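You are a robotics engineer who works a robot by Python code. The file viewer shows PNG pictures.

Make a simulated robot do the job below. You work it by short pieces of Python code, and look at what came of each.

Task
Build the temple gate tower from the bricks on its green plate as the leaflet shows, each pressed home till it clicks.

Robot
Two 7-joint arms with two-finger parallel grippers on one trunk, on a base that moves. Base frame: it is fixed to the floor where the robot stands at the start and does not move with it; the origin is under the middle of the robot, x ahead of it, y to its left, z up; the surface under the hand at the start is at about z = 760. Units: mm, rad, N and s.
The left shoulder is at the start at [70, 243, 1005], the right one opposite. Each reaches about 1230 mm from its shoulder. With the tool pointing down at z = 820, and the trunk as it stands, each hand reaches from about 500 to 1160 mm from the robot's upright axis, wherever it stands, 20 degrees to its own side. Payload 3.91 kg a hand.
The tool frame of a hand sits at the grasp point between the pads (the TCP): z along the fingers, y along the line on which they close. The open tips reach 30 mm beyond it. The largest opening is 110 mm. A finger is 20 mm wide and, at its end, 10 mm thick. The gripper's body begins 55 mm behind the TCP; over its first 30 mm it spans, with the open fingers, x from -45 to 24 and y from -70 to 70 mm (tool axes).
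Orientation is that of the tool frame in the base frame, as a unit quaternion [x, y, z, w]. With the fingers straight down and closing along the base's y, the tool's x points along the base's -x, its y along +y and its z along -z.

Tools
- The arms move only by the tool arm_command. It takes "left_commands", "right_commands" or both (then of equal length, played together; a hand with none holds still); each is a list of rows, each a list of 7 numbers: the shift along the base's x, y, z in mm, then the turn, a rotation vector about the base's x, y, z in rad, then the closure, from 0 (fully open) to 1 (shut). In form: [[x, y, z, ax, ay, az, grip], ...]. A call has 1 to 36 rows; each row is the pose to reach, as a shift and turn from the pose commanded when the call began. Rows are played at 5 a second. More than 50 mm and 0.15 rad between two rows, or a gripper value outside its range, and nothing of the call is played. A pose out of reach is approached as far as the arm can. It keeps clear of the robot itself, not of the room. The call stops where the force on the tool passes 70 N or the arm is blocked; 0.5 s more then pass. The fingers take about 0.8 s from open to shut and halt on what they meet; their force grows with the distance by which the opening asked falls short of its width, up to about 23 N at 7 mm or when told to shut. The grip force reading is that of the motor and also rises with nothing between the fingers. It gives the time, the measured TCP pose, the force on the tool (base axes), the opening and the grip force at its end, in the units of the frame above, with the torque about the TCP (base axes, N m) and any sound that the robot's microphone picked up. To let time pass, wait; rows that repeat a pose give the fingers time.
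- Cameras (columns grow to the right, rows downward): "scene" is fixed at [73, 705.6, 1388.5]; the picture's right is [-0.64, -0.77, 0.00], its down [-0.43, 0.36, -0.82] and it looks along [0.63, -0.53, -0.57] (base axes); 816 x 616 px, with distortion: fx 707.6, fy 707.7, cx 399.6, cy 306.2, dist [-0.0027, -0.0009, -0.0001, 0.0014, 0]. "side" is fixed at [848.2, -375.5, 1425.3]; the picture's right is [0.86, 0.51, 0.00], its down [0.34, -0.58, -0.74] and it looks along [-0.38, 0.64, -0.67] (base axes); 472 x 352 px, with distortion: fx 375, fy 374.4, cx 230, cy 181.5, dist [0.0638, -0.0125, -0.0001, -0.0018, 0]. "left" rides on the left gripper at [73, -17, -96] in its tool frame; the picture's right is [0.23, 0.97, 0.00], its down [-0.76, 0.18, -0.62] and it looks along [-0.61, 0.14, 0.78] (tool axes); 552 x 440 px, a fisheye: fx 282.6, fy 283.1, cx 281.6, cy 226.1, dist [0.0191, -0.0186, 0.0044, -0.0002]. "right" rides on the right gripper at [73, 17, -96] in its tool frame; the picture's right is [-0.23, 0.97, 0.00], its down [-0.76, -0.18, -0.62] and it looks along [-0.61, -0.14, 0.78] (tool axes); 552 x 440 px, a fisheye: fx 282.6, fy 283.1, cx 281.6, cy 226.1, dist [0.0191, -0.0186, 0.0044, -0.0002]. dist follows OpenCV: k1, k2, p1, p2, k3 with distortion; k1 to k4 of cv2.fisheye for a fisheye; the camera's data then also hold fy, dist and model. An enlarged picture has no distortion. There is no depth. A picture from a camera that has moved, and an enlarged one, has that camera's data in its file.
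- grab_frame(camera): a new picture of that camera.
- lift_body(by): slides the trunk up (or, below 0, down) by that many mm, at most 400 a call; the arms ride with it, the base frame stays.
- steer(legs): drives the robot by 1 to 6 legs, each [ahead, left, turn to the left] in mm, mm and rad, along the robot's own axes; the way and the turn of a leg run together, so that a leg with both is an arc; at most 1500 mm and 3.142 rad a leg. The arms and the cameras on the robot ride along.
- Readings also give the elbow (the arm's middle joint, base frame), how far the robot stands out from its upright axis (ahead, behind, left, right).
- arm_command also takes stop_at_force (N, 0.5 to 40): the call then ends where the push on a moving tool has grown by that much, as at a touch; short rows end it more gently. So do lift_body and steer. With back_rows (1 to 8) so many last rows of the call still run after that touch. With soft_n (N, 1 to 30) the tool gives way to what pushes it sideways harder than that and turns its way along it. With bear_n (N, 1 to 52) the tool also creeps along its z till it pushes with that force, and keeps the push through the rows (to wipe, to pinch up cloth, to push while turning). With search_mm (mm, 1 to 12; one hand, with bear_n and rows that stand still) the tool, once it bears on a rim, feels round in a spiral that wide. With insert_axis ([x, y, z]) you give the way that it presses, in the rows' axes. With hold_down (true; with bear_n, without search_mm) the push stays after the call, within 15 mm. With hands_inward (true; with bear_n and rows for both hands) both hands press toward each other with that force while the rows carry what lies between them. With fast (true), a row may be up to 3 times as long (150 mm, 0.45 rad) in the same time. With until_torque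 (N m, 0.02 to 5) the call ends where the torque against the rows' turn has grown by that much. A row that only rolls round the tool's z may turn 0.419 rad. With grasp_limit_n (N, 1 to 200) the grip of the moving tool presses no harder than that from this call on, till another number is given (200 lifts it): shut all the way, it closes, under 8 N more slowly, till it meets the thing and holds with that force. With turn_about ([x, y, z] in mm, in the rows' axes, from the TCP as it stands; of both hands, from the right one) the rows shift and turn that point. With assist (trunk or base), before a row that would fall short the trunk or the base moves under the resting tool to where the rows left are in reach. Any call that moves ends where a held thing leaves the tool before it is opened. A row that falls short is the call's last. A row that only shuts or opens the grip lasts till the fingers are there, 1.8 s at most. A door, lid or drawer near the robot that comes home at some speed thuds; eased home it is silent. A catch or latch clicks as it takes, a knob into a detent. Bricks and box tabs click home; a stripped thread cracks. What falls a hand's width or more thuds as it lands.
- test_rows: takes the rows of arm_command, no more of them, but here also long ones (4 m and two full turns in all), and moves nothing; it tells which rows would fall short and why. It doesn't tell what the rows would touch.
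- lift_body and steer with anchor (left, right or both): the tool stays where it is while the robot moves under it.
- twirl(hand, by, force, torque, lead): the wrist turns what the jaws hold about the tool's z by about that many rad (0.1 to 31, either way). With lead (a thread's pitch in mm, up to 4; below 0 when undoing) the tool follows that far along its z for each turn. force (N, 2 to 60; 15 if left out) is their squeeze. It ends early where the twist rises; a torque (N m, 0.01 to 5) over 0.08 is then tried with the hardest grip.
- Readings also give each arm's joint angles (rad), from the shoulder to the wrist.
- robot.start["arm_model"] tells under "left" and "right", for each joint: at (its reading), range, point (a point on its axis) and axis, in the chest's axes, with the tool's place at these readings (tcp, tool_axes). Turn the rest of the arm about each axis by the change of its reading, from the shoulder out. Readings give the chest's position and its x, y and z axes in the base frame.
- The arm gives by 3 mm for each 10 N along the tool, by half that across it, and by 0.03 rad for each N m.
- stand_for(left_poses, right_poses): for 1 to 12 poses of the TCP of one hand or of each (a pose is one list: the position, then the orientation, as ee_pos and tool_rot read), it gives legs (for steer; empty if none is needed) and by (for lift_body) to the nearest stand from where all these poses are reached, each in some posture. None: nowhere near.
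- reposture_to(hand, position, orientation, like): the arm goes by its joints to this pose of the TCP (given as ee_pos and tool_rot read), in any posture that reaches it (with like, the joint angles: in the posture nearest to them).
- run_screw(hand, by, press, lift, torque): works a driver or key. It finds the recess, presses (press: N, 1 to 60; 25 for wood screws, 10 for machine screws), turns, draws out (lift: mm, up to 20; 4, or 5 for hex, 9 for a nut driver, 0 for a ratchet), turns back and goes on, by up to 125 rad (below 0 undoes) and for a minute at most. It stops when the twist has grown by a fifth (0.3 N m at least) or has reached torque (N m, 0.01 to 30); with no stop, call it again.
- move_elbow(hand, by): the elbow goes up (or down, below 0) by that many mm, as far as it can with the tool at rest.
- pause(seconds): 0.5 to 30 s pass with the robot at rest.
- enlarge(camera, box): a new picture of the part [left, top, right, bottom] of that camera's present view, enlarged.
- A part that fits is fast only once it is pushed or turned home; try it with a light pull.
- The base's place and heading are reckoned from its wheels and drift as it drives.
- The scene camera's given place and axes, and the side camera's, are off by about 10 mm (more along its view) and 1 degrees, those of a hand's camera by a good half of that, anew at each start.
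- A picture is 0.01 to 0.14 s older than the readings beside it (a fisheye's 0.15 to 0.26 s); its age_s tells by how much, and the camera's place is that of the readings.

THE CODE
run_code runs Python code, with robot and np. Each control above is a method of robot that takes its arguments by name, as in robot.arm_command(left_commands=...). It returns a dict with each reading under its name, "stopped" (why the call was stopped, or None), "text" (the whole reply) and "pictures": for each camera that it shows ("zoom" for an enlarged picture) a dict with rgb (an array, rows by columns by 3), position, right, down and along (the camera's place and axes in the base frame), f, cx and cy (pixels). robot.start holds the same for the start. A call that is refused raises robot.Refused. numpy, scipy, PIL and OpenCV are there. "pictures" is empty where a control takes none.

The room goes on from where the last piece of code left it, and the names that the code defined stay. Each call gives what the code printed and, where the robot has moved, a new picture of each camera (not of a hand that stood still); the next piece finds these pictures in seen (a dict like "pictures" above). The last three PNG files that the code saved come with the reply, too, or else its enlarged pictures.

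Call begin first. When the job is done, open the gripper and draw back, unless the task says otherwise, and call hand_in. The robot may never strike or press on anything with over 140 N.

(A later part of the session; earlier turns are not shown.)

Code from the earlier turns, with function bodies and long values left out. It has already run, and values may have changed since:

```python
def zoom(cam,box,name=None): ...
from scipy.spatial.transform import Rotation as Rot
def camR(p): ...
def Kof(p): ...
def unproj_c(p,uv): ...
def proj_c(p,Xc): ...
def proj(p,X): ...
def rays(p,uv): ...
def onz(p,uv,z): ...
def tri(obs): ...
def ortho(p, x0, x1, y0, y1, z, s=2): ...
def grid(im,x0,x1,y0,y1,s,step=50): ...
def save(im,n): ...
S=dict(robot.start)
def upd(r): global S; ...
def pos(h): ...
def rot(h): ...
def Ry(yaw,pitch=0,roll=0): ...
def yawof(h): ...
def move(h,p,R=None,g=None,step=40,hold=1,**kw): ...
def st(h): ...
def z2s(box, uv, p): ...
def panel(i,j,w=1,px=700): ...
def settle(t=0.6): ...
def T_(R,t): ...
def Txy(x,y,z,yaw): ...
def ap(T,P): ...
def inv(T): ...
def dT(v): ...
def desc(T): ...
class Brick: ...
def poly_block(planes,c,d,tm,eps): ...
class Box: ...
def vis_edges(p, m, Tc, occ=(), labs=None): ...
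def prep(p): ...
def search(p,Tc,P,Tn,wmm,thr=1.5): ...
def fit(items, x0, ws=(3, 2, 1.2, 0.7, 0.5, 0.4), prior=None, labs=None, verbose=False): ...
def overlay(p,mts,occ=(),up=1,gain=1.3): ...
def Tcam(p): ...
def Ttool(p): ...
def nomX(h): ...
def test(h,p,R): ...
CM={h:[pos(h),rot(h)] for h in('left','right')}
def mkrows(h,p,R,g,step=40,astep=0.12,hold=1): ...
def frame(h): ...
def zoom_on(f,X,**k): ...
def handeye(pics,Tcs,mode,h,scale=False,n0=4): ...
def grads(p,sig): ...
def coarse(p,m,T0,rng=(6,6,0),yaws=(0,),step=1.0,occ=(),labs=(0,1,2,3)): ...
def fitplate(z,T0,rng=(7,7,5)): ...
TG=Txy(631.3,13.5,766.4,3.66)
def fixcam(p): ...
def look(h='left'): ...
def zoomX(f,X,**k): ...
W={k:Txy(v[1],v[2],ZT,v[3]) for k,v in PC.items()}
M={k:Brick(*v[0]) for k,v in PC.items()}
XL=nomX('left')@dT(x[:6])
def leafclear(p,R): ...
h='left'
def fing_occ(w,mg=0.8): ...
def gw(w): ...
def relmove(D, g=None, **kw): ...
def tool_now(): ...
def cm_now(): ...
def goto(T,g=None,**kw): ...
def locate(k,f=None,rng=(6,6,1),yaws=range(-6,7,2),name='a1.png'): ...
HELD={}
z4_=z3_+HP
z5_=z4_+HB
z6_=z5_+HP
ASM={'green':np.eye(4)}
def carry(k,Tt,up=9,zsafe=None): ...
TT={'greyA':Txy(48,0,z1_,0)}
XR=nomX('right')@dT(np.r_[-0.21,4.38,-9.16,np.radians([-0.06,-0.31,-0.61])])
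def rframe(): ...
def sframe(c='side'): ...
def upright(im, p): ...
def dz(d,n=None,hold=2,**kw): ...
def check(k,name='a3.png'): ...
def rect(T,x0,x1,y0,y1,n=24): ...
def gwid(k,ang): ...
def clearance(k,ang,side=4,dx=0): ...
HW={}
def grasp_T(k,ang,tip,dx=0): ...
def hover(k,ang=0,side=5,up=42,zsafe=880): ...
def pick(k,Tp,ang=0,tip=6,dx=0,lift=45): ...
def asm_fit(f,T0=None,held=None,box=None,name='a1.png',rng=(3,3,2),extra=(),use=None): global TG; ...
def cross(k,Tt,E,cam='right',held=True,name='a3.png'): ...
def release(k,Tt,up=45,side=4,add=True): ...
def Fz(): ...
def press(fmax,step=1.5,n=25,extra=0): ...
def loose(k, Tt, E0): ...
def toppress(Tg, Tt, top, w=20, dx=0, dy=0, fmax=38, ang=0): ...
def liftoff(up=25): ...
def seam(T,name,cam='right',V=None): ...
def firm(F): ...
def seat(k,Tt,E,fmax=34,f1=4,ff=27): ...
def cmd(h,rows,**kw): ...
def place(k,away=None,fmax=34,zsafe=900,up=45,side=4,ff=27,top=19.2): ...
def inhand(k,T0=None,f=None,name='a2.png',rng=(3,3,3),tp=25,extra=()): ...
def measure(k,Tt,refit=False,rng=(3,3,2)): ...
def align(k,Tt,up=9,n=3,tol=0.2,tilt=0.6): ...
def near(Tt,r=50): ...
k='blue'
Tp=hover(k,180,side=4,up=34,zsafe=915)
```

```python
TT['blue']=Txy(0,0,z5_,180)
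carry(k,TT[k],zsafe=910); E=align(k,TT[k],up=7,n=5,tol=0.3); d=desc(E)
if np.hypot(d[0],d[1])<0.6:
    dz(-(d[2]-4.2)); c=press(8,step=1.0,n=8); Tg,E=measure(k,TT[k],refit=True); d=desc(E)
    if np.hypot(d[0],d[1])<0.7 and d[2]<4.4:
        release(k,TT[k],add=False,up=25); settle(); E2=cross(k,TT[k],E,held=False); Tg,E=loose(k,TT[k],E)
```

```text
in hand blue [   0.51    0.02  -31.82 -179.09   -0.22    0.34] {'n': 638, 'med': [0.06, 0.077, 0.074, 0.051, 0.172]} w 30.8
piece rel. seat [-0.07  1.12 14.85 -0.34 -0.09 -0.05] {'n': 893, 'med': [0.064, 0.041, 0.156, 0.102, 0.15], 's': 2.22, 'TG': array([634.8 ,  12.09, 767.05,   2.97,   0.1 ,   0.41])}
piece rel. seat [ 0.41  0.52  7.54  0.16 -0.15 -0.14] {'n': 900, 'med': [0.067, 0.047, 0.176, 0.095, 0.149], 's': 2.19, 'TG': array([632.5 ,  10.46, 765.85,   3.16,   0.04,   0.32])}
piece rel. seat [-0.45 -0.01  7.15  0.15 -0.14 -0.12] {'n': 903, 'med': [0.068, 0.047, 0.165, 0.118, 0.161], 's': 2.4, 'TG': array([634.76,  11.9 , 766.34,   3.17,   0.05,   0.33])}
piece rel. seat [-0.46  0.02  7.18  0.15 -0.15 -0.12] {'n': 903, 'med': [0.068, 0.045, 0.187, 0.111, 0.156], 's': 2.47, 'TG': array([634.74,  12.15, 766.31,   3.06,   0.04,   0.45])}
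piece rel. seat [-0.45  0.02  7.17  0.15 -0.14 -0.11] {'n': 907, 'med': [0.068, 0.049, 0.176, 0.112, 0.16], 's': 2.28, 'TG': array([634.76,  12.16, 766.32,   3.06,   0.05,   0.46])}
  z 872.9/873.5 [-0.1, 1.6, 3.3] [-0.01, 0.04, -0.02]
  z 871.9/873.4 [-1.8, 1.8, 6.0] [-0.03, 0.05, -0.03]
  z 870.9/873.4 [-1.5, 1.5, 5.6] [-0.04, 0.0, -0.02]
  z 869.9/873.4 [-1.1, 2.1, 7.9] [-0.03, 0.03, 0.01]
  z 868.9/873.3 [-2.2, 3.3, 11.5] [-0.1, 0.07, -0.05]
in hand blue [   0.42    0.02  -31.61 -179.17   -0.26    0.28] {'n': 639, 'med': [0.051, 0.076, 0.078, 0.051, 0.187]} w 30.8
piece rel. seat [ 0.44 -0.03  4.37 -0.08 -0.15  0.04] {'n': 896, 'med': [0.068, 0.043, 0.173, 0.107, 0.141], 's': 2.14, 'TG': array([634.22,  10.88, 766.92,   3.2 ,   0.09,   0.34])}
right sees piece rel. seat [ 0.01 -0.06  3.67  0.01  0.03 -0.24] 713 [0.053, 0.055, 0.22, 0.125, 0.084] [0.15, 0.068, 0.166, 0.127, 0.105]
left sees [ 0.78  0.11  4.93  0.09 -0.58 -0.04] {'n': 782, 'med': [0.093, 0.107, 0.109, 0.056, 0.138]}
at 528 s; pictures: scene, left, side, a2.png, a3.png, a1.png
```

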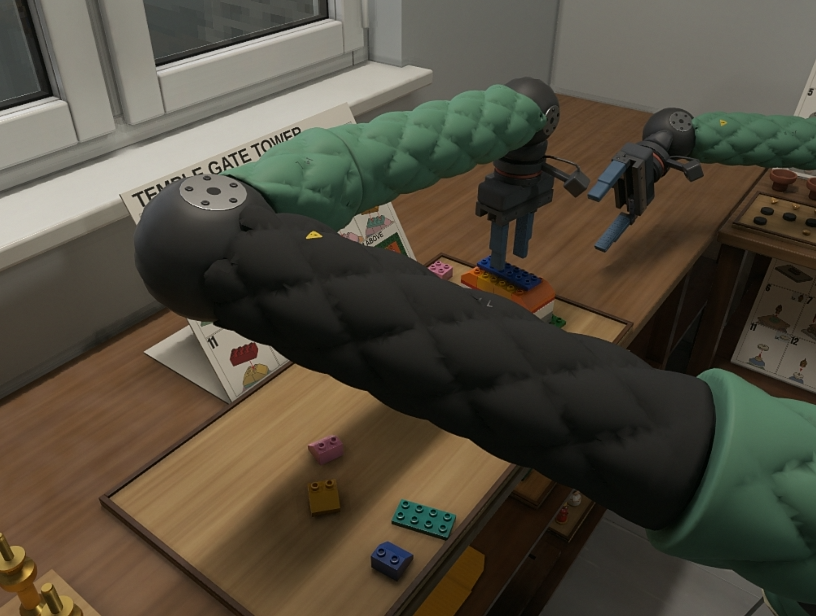

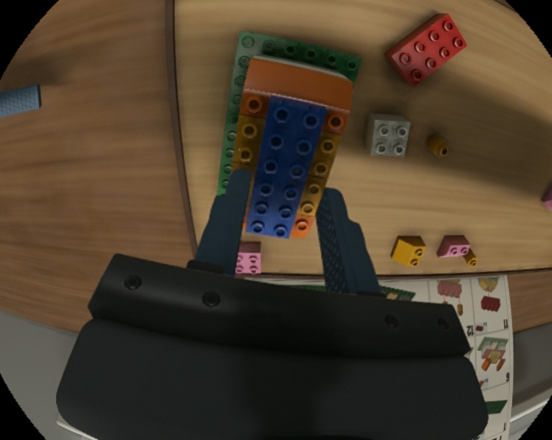

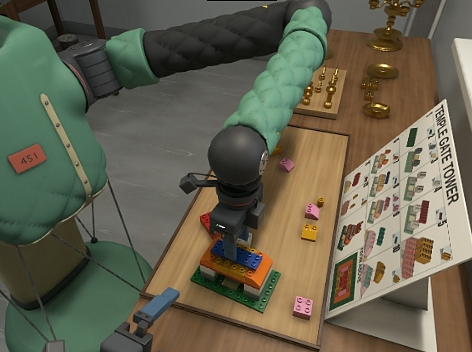

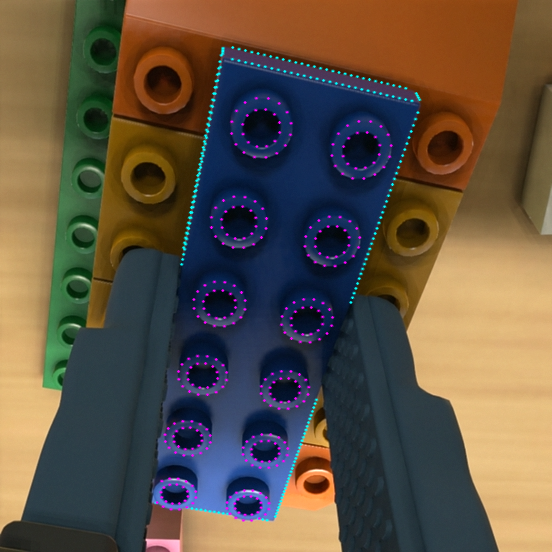

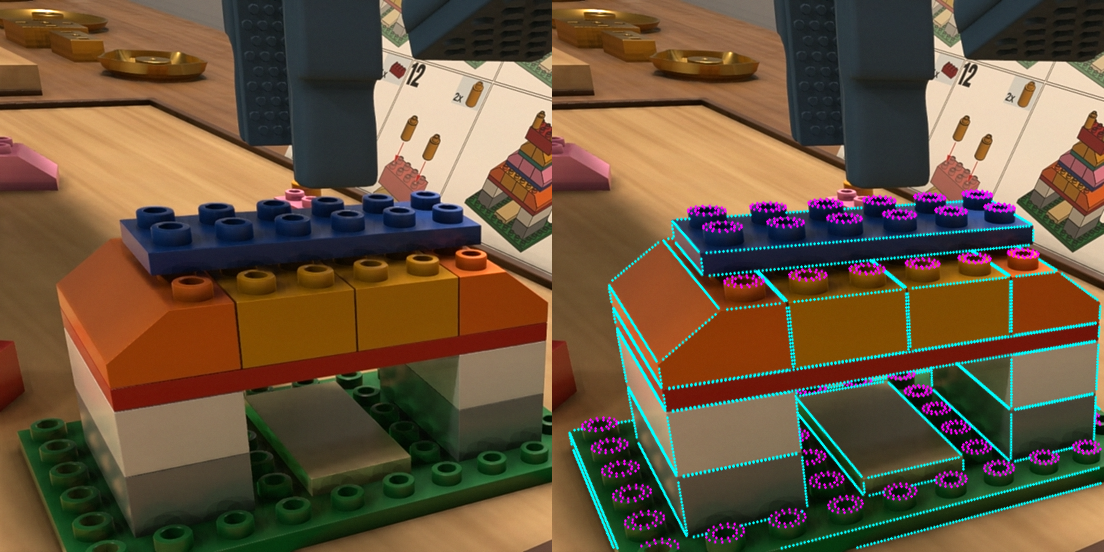

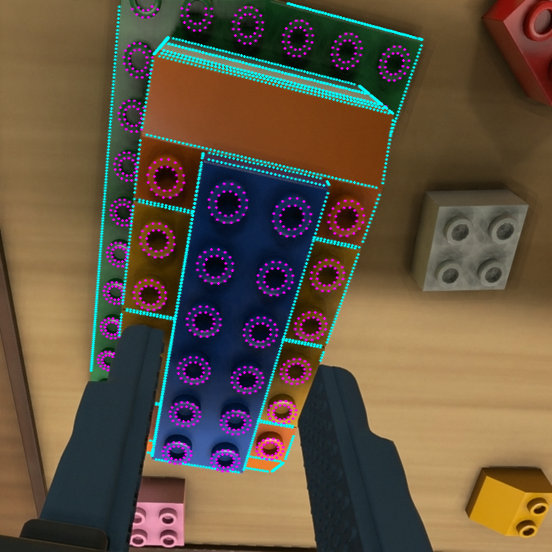

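```python
move(h,CM[h][0]+[0,0,10],Ry(-86.8),g=gw(41)); f=look(); T0=inv(Tcam(f))@TG
Tc,info,z=asm_fit(f,box=near(TT[k]),extra=[(M[k],T0@TT[k]@E)]); print(info)
c=toppress(XL@Tc,TT[k],3.8+6.3+4.3,w=41,ang=-90,fmax=48); print(c)
if c: firm(41)
liftoff(30); settle(); E=cross(k,TT[k],Txy(0,0,0 if c else 2,0),held=False)
if c: ASM[k]=TT[k]
```

```text
{'n': 2623, 'med': [0.073, 0.09, 0.127, 0.118, 0.238], 's': 2.62, 'TG': array([633.14,   8.85, 766.39,   3.87,   0.09,   0.07])}
>> left hand out of reach, approached as far as the arm can: row 27 (row 27: joint 7 at its end (1 is at the shoulder); short by 1.0 mm and 0.157 rad)
  z 881.9/881.7 [0.2, 0.5, 1.1] [0.0, -0.06, -0.02]
  z 880.4/881.3 [-1.8, 0.5, 6.9] [0.01, -0.01, 0.0]
  z 878.9/881.3 [-1.3, 0.8, 9.9] [0.03, -0.03, -0.02]
  z 877.4/881.2 [-1.4, 2.1, 11.4] [0.07, -0.01, 0.0]
  z 875.9/881.9 [-2.0, 0.6, 15.9] [0.09, -0.01, -0.01]
  z 874.4/881.9 [-1.5, 1.0, 17.8] [0.06, 0.04, 0.04]
  z 872.9/881.8 [1.5, -0.8, 20.1] [-0.05, -0.04, -0.02]
  z 871.4/881.3 [-1.1, -3.4, 23.4] [-0.13, 0.01, 0.02]
  z 869.9/881.3 [-1.4, 0.7, 28.2] [-0.05, 0.02, 0.03]
>> heard: click
  z 868.4/879.5 [1.6, -0.9, 24.7] [-0.04, -0.02, -0.02]
   [3.4, 1.4, 27.7]
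True
  firm [-0.2, 4.2, 40.1]
right sees piece rel. seat [ 0.02 -0.05  0.06  0.12 -0.02 -0.43] 662 [0.057, 0.165, 0.209, 0.125, 0.09] [0.152, 0.087, 0.141, 0.115, 0.089]
at 552 s; pictures: scene, left, side, a1.png, a3.png
```

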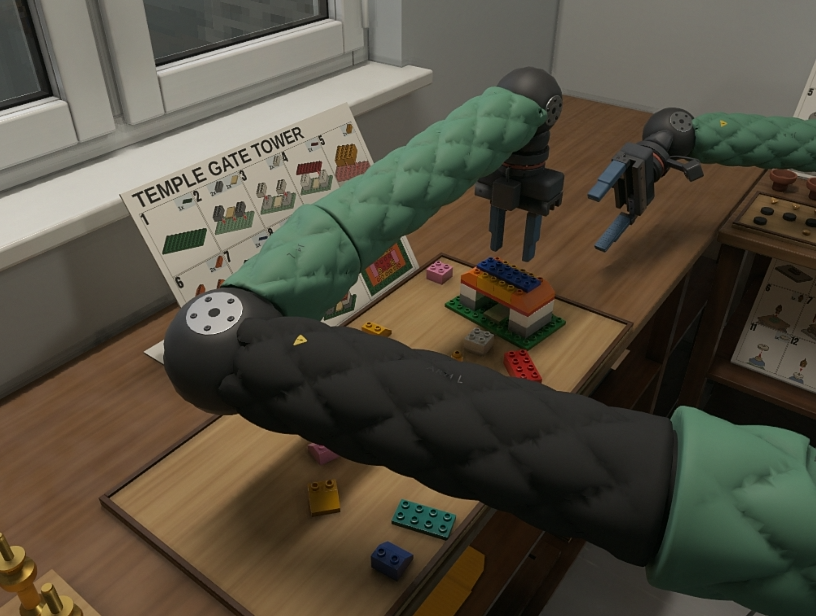

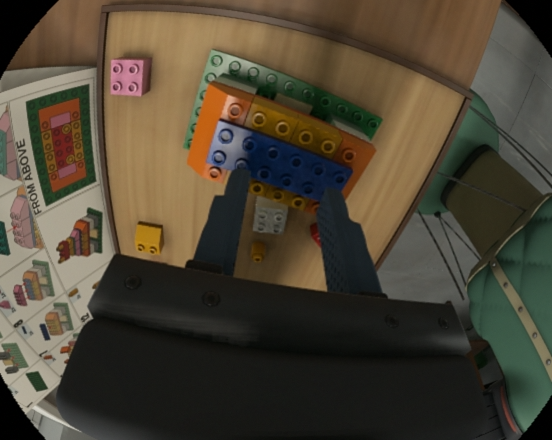

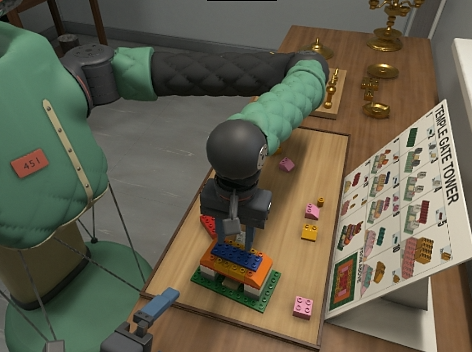

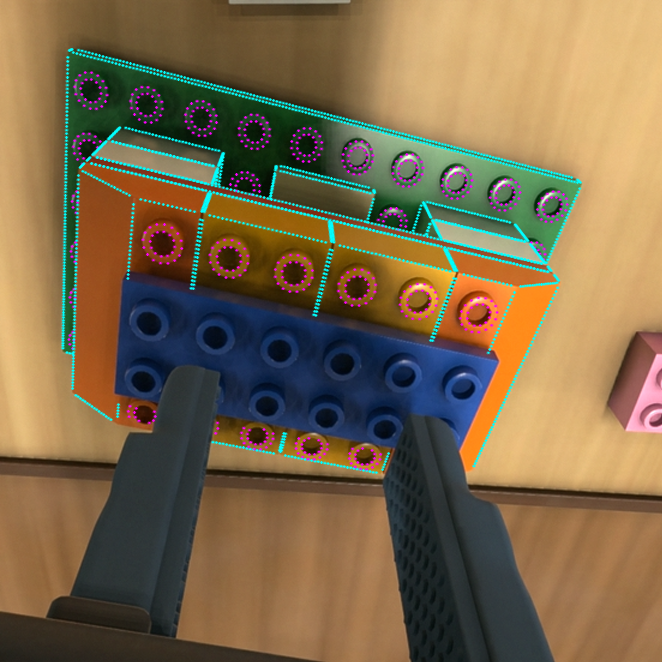

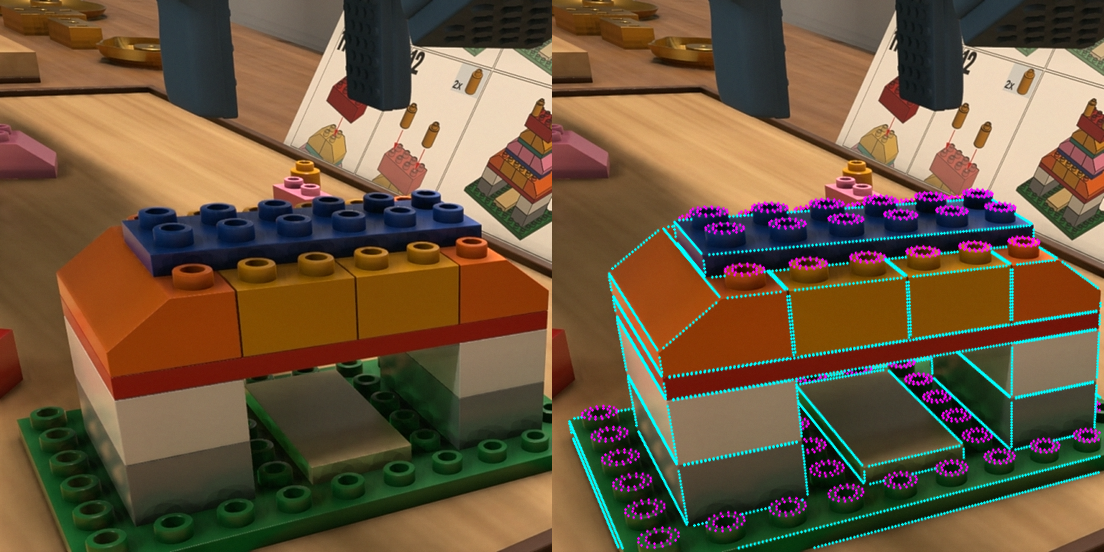

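```python
CM[h]=[pos(h),rot(h)]; st(h); print(S['left_elbow'],S['left_joint angles'])
move(h,CM[h][0]+[0,0,25],None); move(h,CM[h][0],Ry(3)); settle(); st(h); print(CM[h][0]-pos(h),np.degrees((rot(h)*CM[h][1].inv()).as_rotvec())); print(S['left_elbow'],S['left_joint angles'])
CM[h]=[pos(h),rot(h)]
f=look(); Tc,info,z=asm_fit(f,rng=(4,4,3)); print(info)
```

```text
left pos [632.2   7.3 908.9] rv [  0.53   0.13 102.75] F [0.2, -0.3, 0.2] T [0.01, -0.04, -0.01] w 41.0 0.1
[551.1, 492.2, 993.2] [1.593, 0.545, -1.333, 2.026, 1.696, -1.787, -2.993]
>> left hand out of reach, approached as far as the arm can: row 1 (row 1: joint 6, 7 at its end (1 is at the shoulder); short by 0.0 mm and 0.087 rad)
left pos [631.1   7.8 933.3] rv [  0.52  -0.13 101.12] F [-0.6, -0.4, 0.4] T [0.01, 0.01, 0.02] w 41.0 0.1
[ 1.1 -0.5  0.6] [ 0.52 -0.12 98.12]
[556.3, 487.1, 999.6] [1.602, 0.534, -1.293, 2.011, 1.721, -1.827, -3.016]
{'n': 3608, 'med': [0.094, 0.098, 0.089, 0.083, 0.168], 's': 2.64, 'TG': array([632.92,   9.62, 765.92,   3.79,   0.03,   0.19])}
at 555 s; pictures: scene, left, side, a1.png
```

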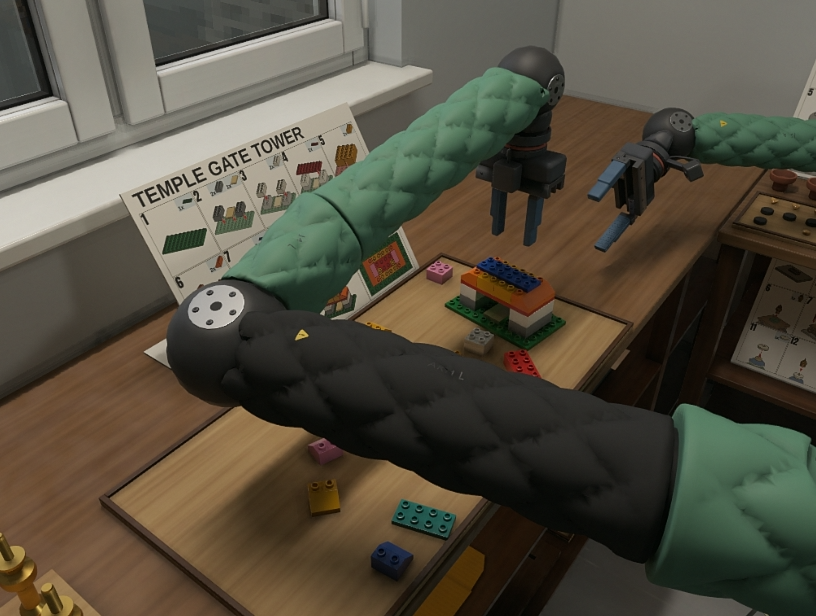

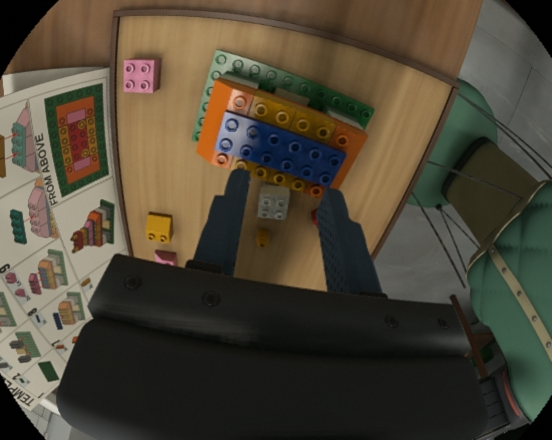

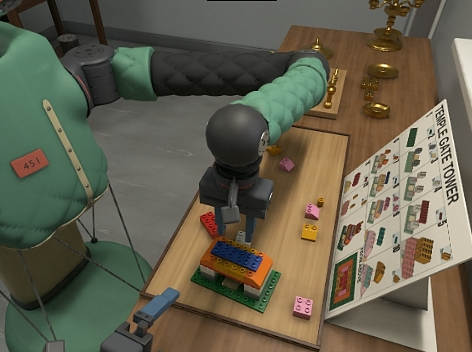

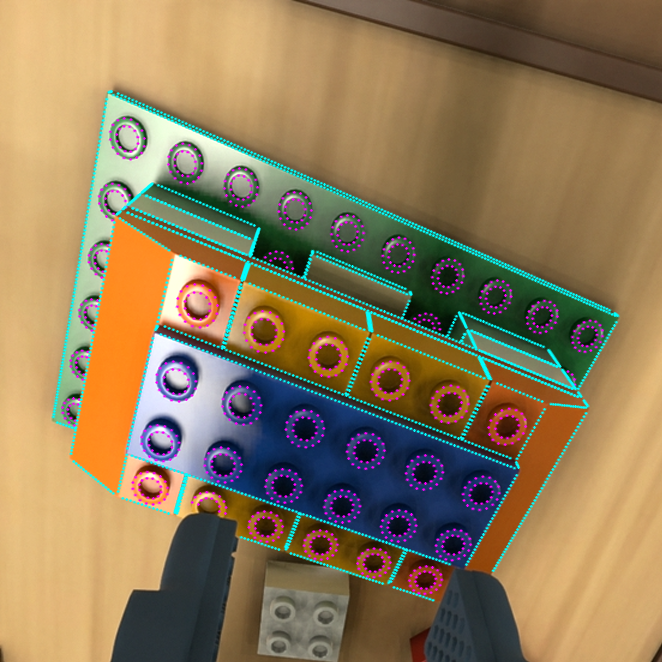

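```python
for yw in(180,-90,3): move(h,CM[h][0],Ry(yw),hold=0)
settle(); st(h); print(CM[h][0]-pos(h),np.degrees((rot(h)*CM[h][1].inv()).as_rotvec())); print(S['left_elbow'],S['left_joint angles'])
CM[h]=[pos(h),rot(h)]
f=look(); Tc,info,z=asm_fit(f,rng=(4,4,3)); print(info)
```

```text
left pos [632.2   8.8 933.3] rv [0.34 0.23 3.09] F [0.3, 0.0, -0.4] T [-0.01, 0.03, 0.0] w 41.0 0.1
[-1.1 -1.   0. ] [0.34 0.24 0.09]
[515.2, 498.0, 1140.8] [1.934, 0.56, -1.669, 2.011, 1.883, -1.534, 1.484]
{'n': 3106, 'med': [0.122, 0.1, 0.1, 0.079, 0.131], 's': 2.64, 'TG': array([633.85,   9.33, 765.9 ,   3.79,   0.05,   0.1 ])}
at 566 s; pictures: scene, left, side, a1.png
```

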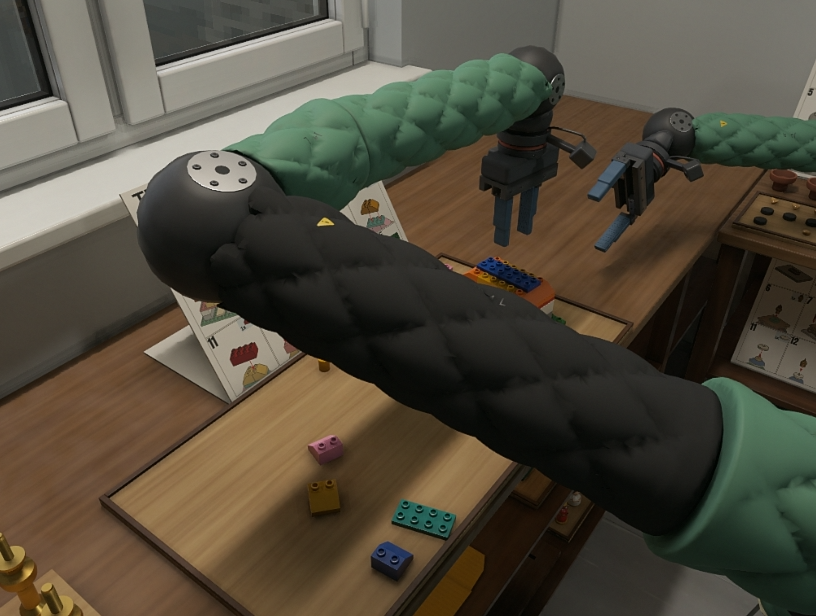

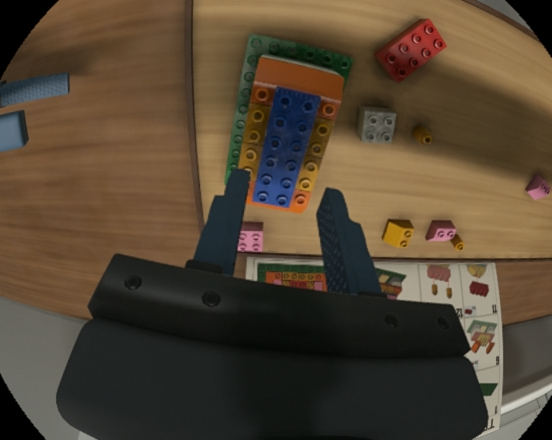

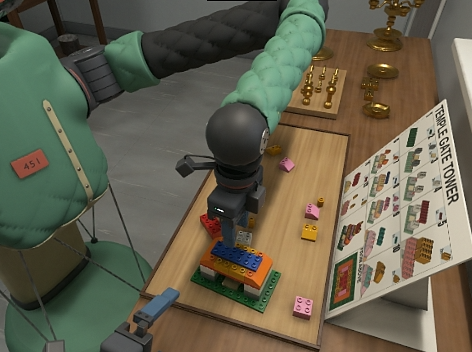

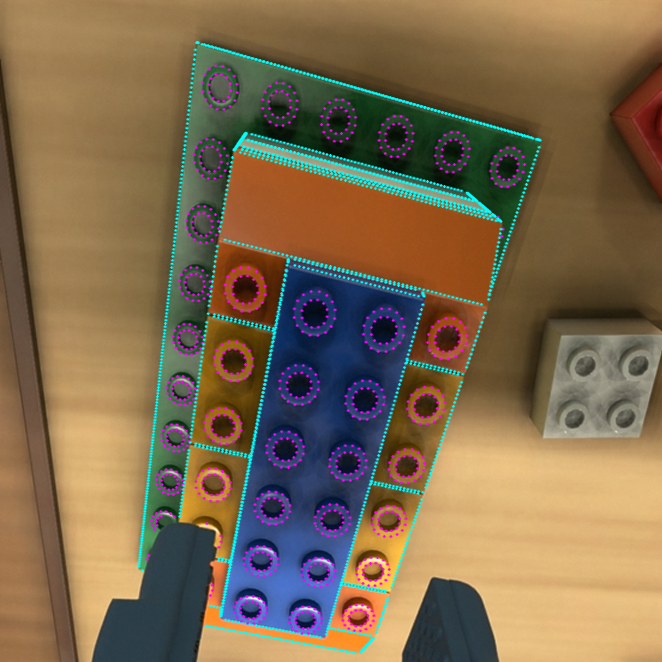

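```python
k='pinkB'; Tp=hover(k,0,zsafe=930); pick(k,Tp,0,tip=4)
```

```text
pinkB [777.32   9.95 767.11  13.37   0.02  -0.02] {'n': 371, 'med': [0.042, 0.03, 0.074, 0.048, 0.111]} score 1.51
left pos [776.9  10.1 800.5] rv [-0.23  0.34 13.44] F [-0.4, 0.5, 0.6] T [0.0, 0.0, 0.0] w 30.9 22.6
in hand pinkB [  0.58   0.16 -34.53   0.23   0.34   0.19] {'n': 274, 'med': [0.064, 0.019, 0.157, 0.171, 0.161]} w 30.9
at 576 s; pictures: scene, left, side, a2.png
```

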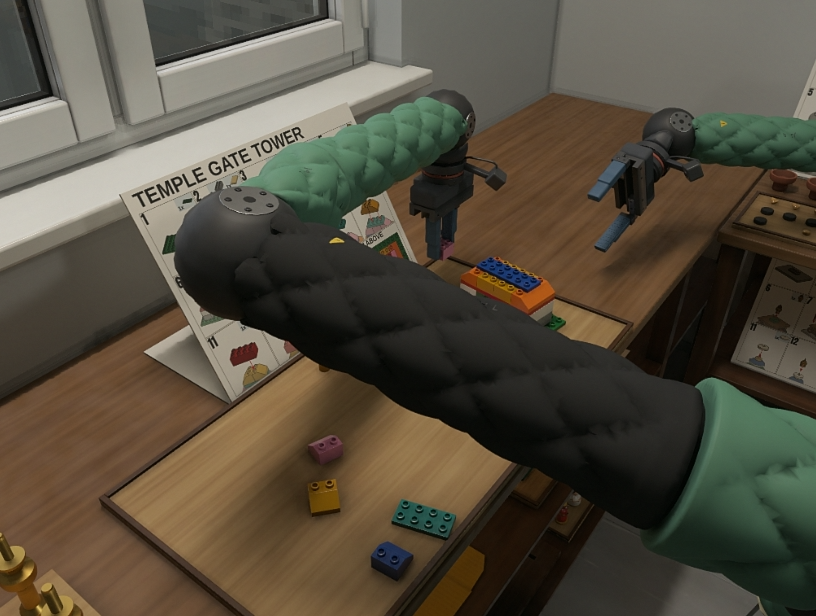

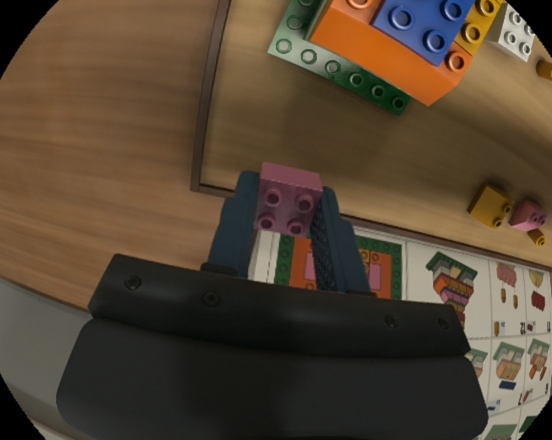

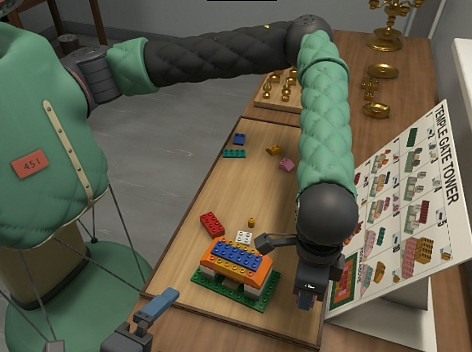

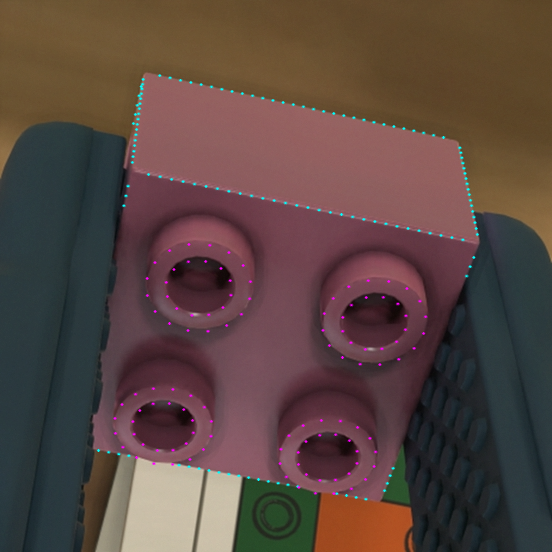

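```python
upd(robot.pause(seconds=0.5)); CM['right']=[pos('right'),rot('right')]
move('right',CM['right'][0]+[0,-10,45],None,g=0)
def fuse(k,Tt,E,name='a3.png'):
    E2=cross(k,Tt,E,name=name); Ts=TG@Tt; A=np.zeros((3,3));b=np.zeros(3); c=np.array([0,0,M[k].h*.7])
    for Ee,cam in((E,(tool_now()@XL)[:3,3]),(E2,(T_(rot('right'),pos('right'))@XR)[:3,3])):
        v=ap(inv(Ts),cam)-c; v/=np.linalg.norm(v); Wm=(np.eye(3)-np.outer(v,v))/.12**2+np.outer(v,v)/.8**2; A+=Wm; b+=Wm@ap(Ee,c)
    Ef=E.copy(); Ef[:3,3]+=np.linalg.solve(A,b)-ap(E,c); print('fused',desc(Ef)); return Ef
def align2(k,Tt,up=7,n=4,tol=0.3):
    Tg,E=measure(k,Tt,refit=True,rng=(5,5,3))
    Ef=fuse(k,Tt,E); B=inv(E)@Ef
    if np.linalg.norm(B[:3,3])>1.5: print('cameras disagree'); return None
    HELD[k]=HELD[k]@B; E=Ef
    for i in range(n):
        d=desc(E); rd=M[k].kind=='round'
        if np.hypot(d[0],d[1])<tol and (rd or abs(d[3])<.5) and abs(d[2]-up)<1.2 and max(abs(d[4:]))<1: break
        keep=[d[3] if (rd or abs(d[3])<.3) else d[3]*.2]+[a if abs(a)<.5 else a*.4 for a in d[4:]]
        gn=0.0 if np.hypot(d[0],d[1])>1.2 else 0.2
        relmove(Tg@Tt@T_(Rot.from_euler('ZYX',keep,degrees=True),[d[0]*gn,d[1]*gn,up if abs(d[2]-up)>.8 else d[2]])@inv(HELD[k]),step=6)
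        Tg,E=measure(k,Tt,rng=(2,2,2))
    return E
def place(k,away=None,fmax=34,zsafe=900,up=45,side=4,ff=27,top=19.2,f1=3):
    Tt=TT[k]
    if away is None: carry(k,Tt,zsafe=zsafe); Ta=Tt
    else:
        o=lambda s:T_(np.eye(3),np.array([*away,0.])*s)
        carry(k,o(2)@Tt,up=top+4,zsafe=zsafe); Tg,E=measure(k,Tt,refit=True,rng=(5,5,3))
        relmove(Tg@o(1.8)@Tt@Txy(0,0,top+6,0)@inv(HELD[k]),step=6,hold=0); Tg,E=measure(k,Tt)
        r=relmove(Tg@o(1.5)@Tt@Txy(0,0,8,0)@inv(HELD[k]),step=4,stop_at_force=4)
        if r['stopped']: return False
        Ta=o(0.1)@Tt
    E=align2(k,Ta)
    if E is None: return False
    d=desc(E)
    if np.hypot(d[0],d[1])>0.7 or abs(d[2]-7)>1.5: print('not aligned'); return False
    c,E=seat(k,Tt,E,fmax,f1=f1,ff=ff)
    if c: release(k,Tt,up=up,side=side); settle(); check(k)
    return c
TT['pinkB']=Txy(0,0,z6_,0); print(place(k,zsafe=925,fmax=24,ff=18))
```

```text
in hand pinkB [  0.42   0.12 -34.28   0.32   0.48   0.17] {'n': 274, 'med': [0.051, 0.036, 0.174, 0.152, 0.165]} w 30.9
piece rel. seat [-0.11 -0.09 15.96  0.28 -0.19 -0.33] {'n': 1217, 'med': [0.121, 0.273, 0.134, 0.107, 0.219], 's': 2.49, 'TG': array([633.83,  10.3 , 766.56,   3.7 ,   0.22,   0.03])}
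right sees piece rel. seat [ 0.31  0.37 15.72  0.07 -0.48 -0.3 ] 158 [0.038, 0.019, 0.063, 0.096, 0.15] [0.116, 0.059, 0.102, 0.09, 0.089]
fused [ 0.03 -0.06 15.86  0.28 -0.19 -0.33]
piece rel. seat [ 0.08 -0.08  7.24  0.23  0.04 -0.36] {'n': 1162, 'med': [0.104, 0.047, 0.14, 0.096, 0.187], 's': 2.51, 'TG': array([634.05,   8.18, 765.88,   3.75,  -0.01,   0.06])}
  z 880.2/882.3 [-0.9, 0.0, 4.0] [0.06, 0.1, -0.03]
piece rel. seat [ 0.31 -0.39  4.39  0.25  0.17 -0.21] {'n': 1157, 'med': [0.115, 0.048, 0.133, 0.099, 0.138], 's': 2.44, 'TG': array([634.36,   8.38, 766.63,   3.73,  -0.02,   0.03])}
  z 878.7/881.1 [0.4, 1.4, 5.0] [0.03, 0.04, 0.05]
  z 877.2/880.9 [-1.3, 1.9, 8.1] [0.05, 0.0, 0.0]
  z 875.7/879.6 [-1.5, 1.7, 8.5] [0.07, 0.04, 0.01]
  z 874.2/878.4 [1.1, -0.9, 8.8] [0.03, 0.0, -0.03]
  z 872.7/878.4 [0.6, -0.9, 13.8] [0.03, 0.07, -0.01]
  z 871.2/878.4 [0.4, -0.6, 15.8] [0.08, 0.08, -0.03]
  z 869.7/878.4 [-0.2, -0.4, 18.5] [0.08, 0.09, 0.01]
>> heard: click
  z 868.2/878.1 [-1.0, 1.4, 22.3] [0.17, 0.24, 0.0]
  firm [-1.0, 1.4, 22.3]
in hand pinkB [  0.49   0.16 -34.26   0.19   0.64   0.26] {'n': 273, 'med': [0.052, 0.038, 0.168, 0.171, 0.137]} w 30.9
piece rel. seat [-0.16  0.1   0.33  0.13  0.38 -0.1 ] {'n': 1148, 'med': [0.109, 0.052, 0.139, 0.069, 0.165], 's': 2.49, 'TG': array([634.65,   7.52, 766.6 ,   3.84,  -0.07,   0.01])}
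right sees piece rel. seat [ 0.2   0.43 -0.06  0.28 -0.1   0.21] 318 [0.065, 0.087, 0.125, 0.056, 0.102] [0.113, 0.059, 0.105, 0.083, 0.077]
True
at 597 s; pictures: scene, right, left, side, a1.png, a2.png, a3.png
```

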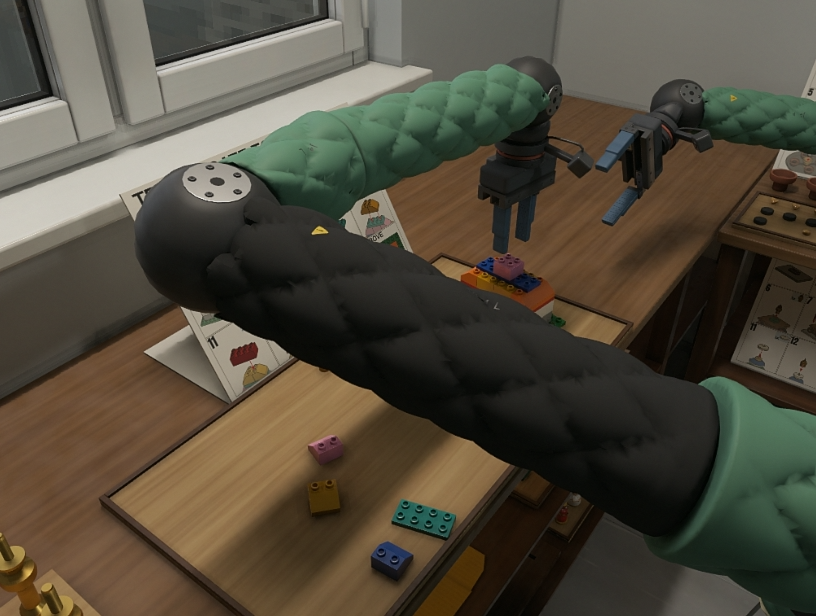

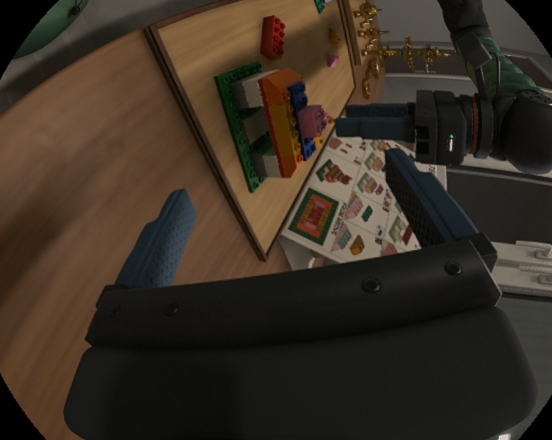

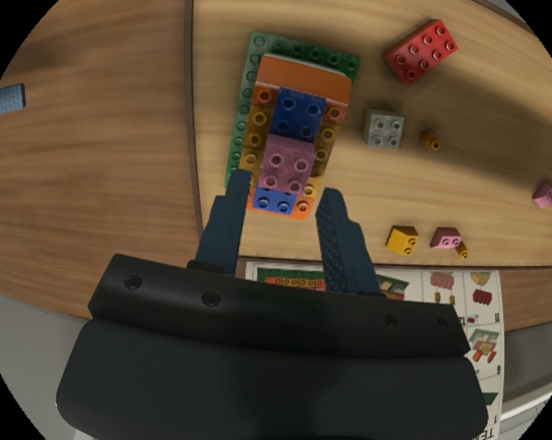

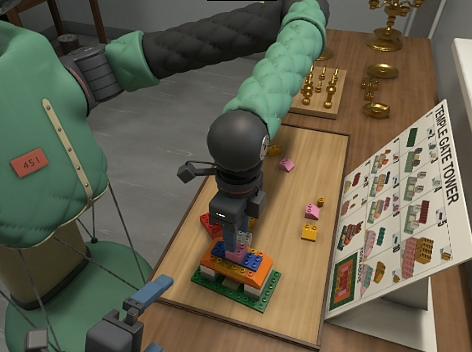

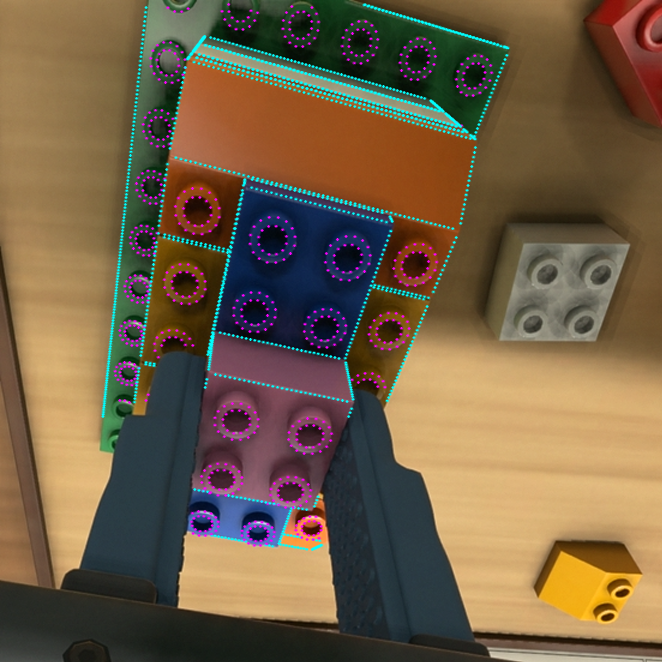

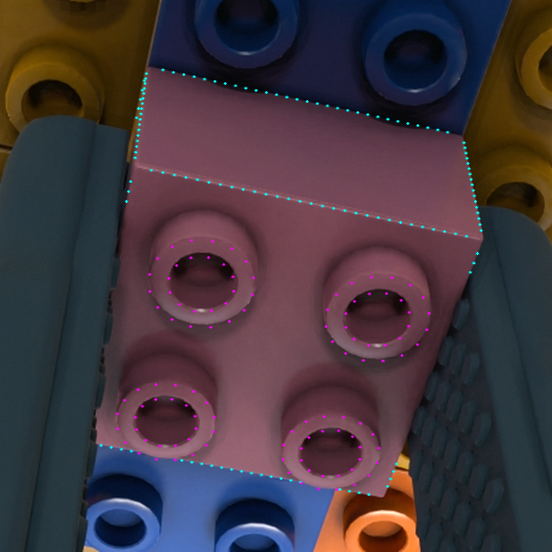

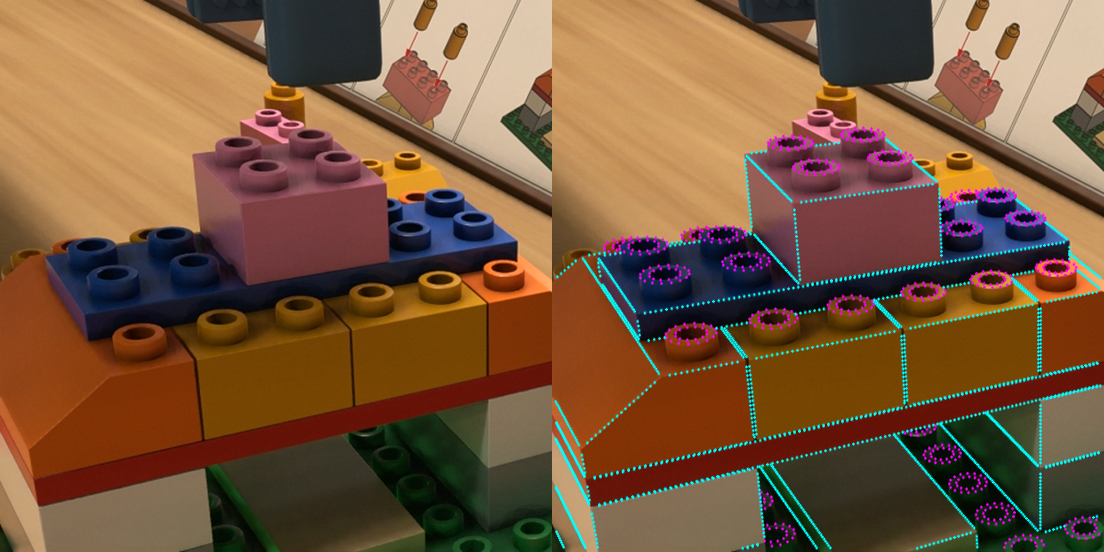

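```python
def pick(k,Tp,ang=0,tip=6,dx=0,lift=45,fine=False):
    HW[k]=gwid(k,ang); G=grasp_T(k,ang,tip,dx); D=Tp@G
    G1=grasp_T(k,ang,max(M[k].h+10,27 if fine else 0),dx); D1=Tp@G1
    relmove(D1,hold=0)
    if fine:
        Tp=locate(k,rng=(2,2,1),yaws=(-1,0,1),name=None); print('residual',desc(Tp@G1)); relmove(Tp@G1,hold=0)
    r=relmove(inv(G1)@G,step=6,stop_at_force=4)
    if r['stopped']: st(h); return False
    cmd(h,[[0,0,0,0,0,0,gw(HW[k]+2)]]*2) if S[h+'_grip_width']>HW[k]+6 else None
    cmd(h,[[0,0,0,0,0,0,1]]*4); st(h)
    move(h,CM[h][0]+[0,0,lift],None,step=15); 
    inhand(k,inv(G)); return True
k='pinkS1'; Tp=hover(k,0,side=2.8,zsafe=930); locate('r1',name=None); print(ap(inv(W[k]),W['r1'][:3,3])); pick(k,Tp,0,tip=3,dx=-2,fine=True)
```

```text
pinkS1 [703.25 253.09 767.22  15.22  -0.03  -0.02] {'n': 317, 'med': [0.025, 0.052, 0.07, 0.064, 0.06]} score 1.61
r1 [708.89 293.   767.02  -0.     0.    -0.  ] {'n': 22, 'med': [None, 0.036, None, None, None]} score 1.63
[15.91 37.02 -0.19]
pinkS1 [704.22 252.54 767.23  15.21  -0.01  -0.01] {'n': 316, 'med': [0.025, 0.051, 0.073, 0.082, 0.075]} score 1.58
residual [ 0.89 -0.15 -0.63  0.08  0.1  -0.01]
left pos [699.9 253.2 799.7] rv [ 0.   -0.11 15.29] F [0.2, -0.3, 1.5] T [-0.05, 0.0, 0.01] w 31.0 23.1
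in hand pinkS1 [  1.81  -0.04 -33.75  -0.06   0.17  -0.09] {'n': 237, 'med': [0.039, 0.048, 0.103, 0.114, 0.094]} w 31.0
at 609 s; pictures: scene, left, side, a2.png
```

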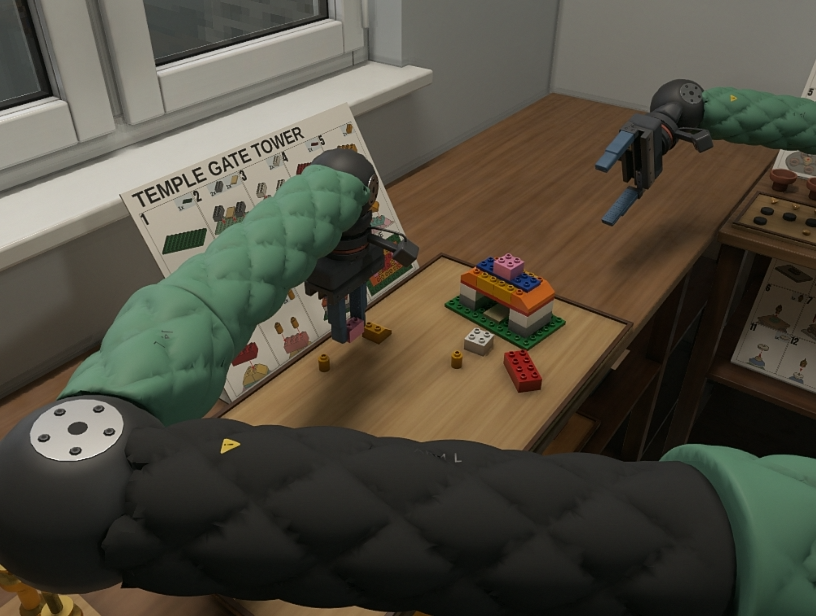

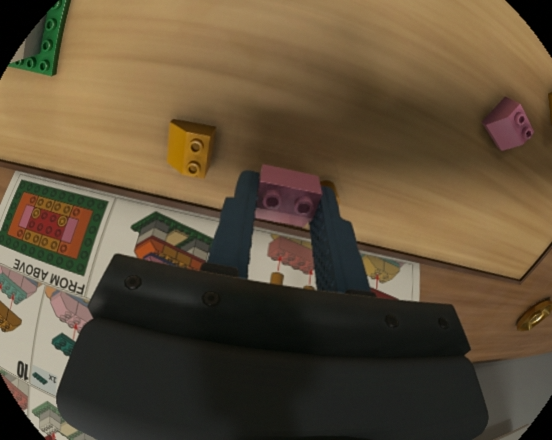

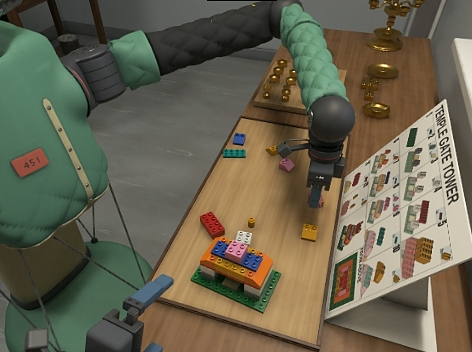

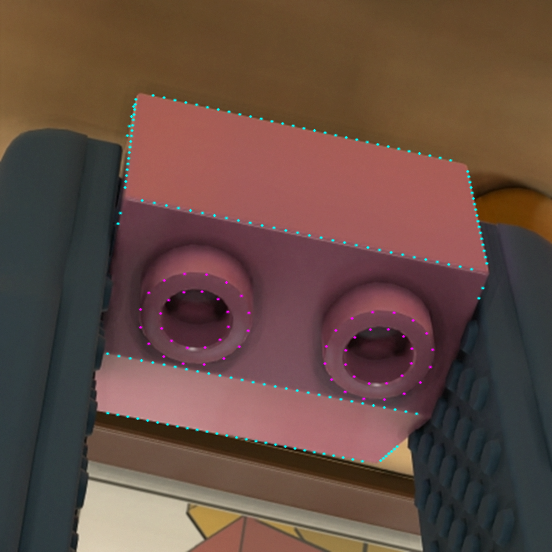

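```python
TT['pinkS1']=Txy(32,0,z6_,0); print(place(k,away=(1,0),zsafe=930,fmax=27,ff=18))
```

```text
in hand pinkS1 [  1.76   0.05 -33.66   0.19   0.33  -0.04] {'n': 234, 'med': [0.052, 0.051, 0.12, 0.139, 0.102]} w 31.0
piece rel. seat [ 3.19 -2.24 30.67  0.45  0.33  0.1 ] {'n': 1549, 'med': [0.13, 0.133, 0.094, 0.106, 0.237], 's': 2.25, 'TG': array([634.08,   9.17, 766.8 ,   3.87,  -0.12,  -0.03])}
piece rel. seat [ 2.16 -0.07 24.94 -0.08 -0.09 -0.12] {'n': 1529, 'med': [0.115, 0.075, 0.101, 0.085, 0.222], 's': 2.72, 'TG': array([634.1 ,   8.93, 766.5 ,   3.6 ,  -0.04,  -0.06])}
in hand pinkS1 [  1.69   0.01 -33.57   0.15   0.39  -0.03] {'n': 198, 'med': [0.049, 0.103, 0.126, 0.157, 0.107]} w 31.0
piece rel. seat [ 1.15  0.01  7.29 -0.05  0.19 -0.11] {'n': 1347, 'med': [0.114, 0.098, 0.098, 0.068, 0.244], 's': 2.22, 'TG': array([634.65,   8.46, 766.51,   3.52,  -0.26,  -0.05])}
right sees piece rel. seat [ 1.16 -0.17  7.   -0.27  0.86 -0.16] 100 [0.053, 0.113, 0.067, 0.112, 0.078] [0.09, 0.062, 0.155, 0.105, 0.13]
fused [ 1.39  0.05  6.92 -0.05  0.19 -0.11]
piece rel. seat [ 0.22 -0.23  6.62 -0.05  0.2  -0.1 ] {'n': 1318, 'med': [0.121, 0.101, 0.101, 0.073, 0.254], 's': 2.57, 'TG': array([635.21,   9.19, 766.61,   3.52,  -0.26,  -0.06])}
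piece rel. seat [-0.3   0.25  7.13 -0.04  0.23 -0.11] {'n': 1316, 'med': [0.121, 0.089, 0.104, 0.071, 0.255], 's': 2.83, 'TG': array([635.41,   8.86, 766.58,   3.51,  -0.3 ,  -0.05])}
piece rel. seat [-0.32  0.23  7.17 -0.04  0.23 -0.1 ] {'n': 1321, 'med': [0.116, 0.096, 0.095, 0.067, 0.276], 's': 2.66, 'TG': array([635.43,   8.87, 766.55,   3.51,  -0.29,  -0.06])}
piece rel. seat [-0.14 -0.04  6.78 -0.06  0.24 -0.1 ] {'n': 1310, 'med': [0.117, 0.101, 0.094, 0.066, 0.267], 's': 2.57, 'TG': array([635.45,   8.93, 766.53,   3.53,  -0.31,  -0.06])}
  z 880.5/881.8 [-0.6, 0.1, 0.4] [0.0, 0.0, 0.04]
  z 879.5/881.8 [-0.7, 0.4, 1.2] [-0.02, 0.03, 0.04]
  z 878.5/881.5 [-0.5, 1.0, 3.8] [0.03, 0.04, 0.03]
piece rel. seat [ 0.01  0.08  3.04  0.12  0.28 -0.04] {'n': 1291, 'med': [0.113, 0.106, 0.104, 0.071, 0.25], 's': 2.76, 'TG': array([634.68,   8.51, 767.48,   3.58,  -0.46,  -0.12])}
  z 877.0/879.2 [-1.4, 1.9, 7.9] [0.08, 0.02, 0.02]
  z 875.5/878.8 [-1.2, 1.1, 9.1] [0.07, 0.0, 0.02]
  z 874.0/877.9 [-1.0, 1.0, 7.9] [0.05, 0.03, 0.04]
>> heard: click
  z 872.5/877.7 [-1.0, 2.1, 10.9] [0.09, 0.03, 0.04]
  firm [0.0, 1.5, 18.5]
in hand pinkS1 [  1.06  -0.2  -32.83  -0.07  -0.23  -0.22] {'n': 190, 'med': [0.019, 0.042, 0.115, 0.198, 0.09]} w 31.0
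piece rel. seat [-0.83 -0.15  0.93 -0.04 -0.28 -0.1 ] {'n': 1291, 'med': [0.102, 0.11, 0.111, 0.068, 0.258], 's': 2.86, 'TG': array([634.39,   8.4 , 766.93,   3.65,  -0.41,  -0.13])}
right sees piece rel. seat [ 0.37  0.57 -0.19 -0.44 -0.02  0.24] 242 [0.046, 0.12, 0.132, 0.074, 0.102] [0.094, 0.054, 0.156, 0.097, 0.104]
True
at 634 s; pictures: scene, left, side, a1.png, a2.png, a3.png
```

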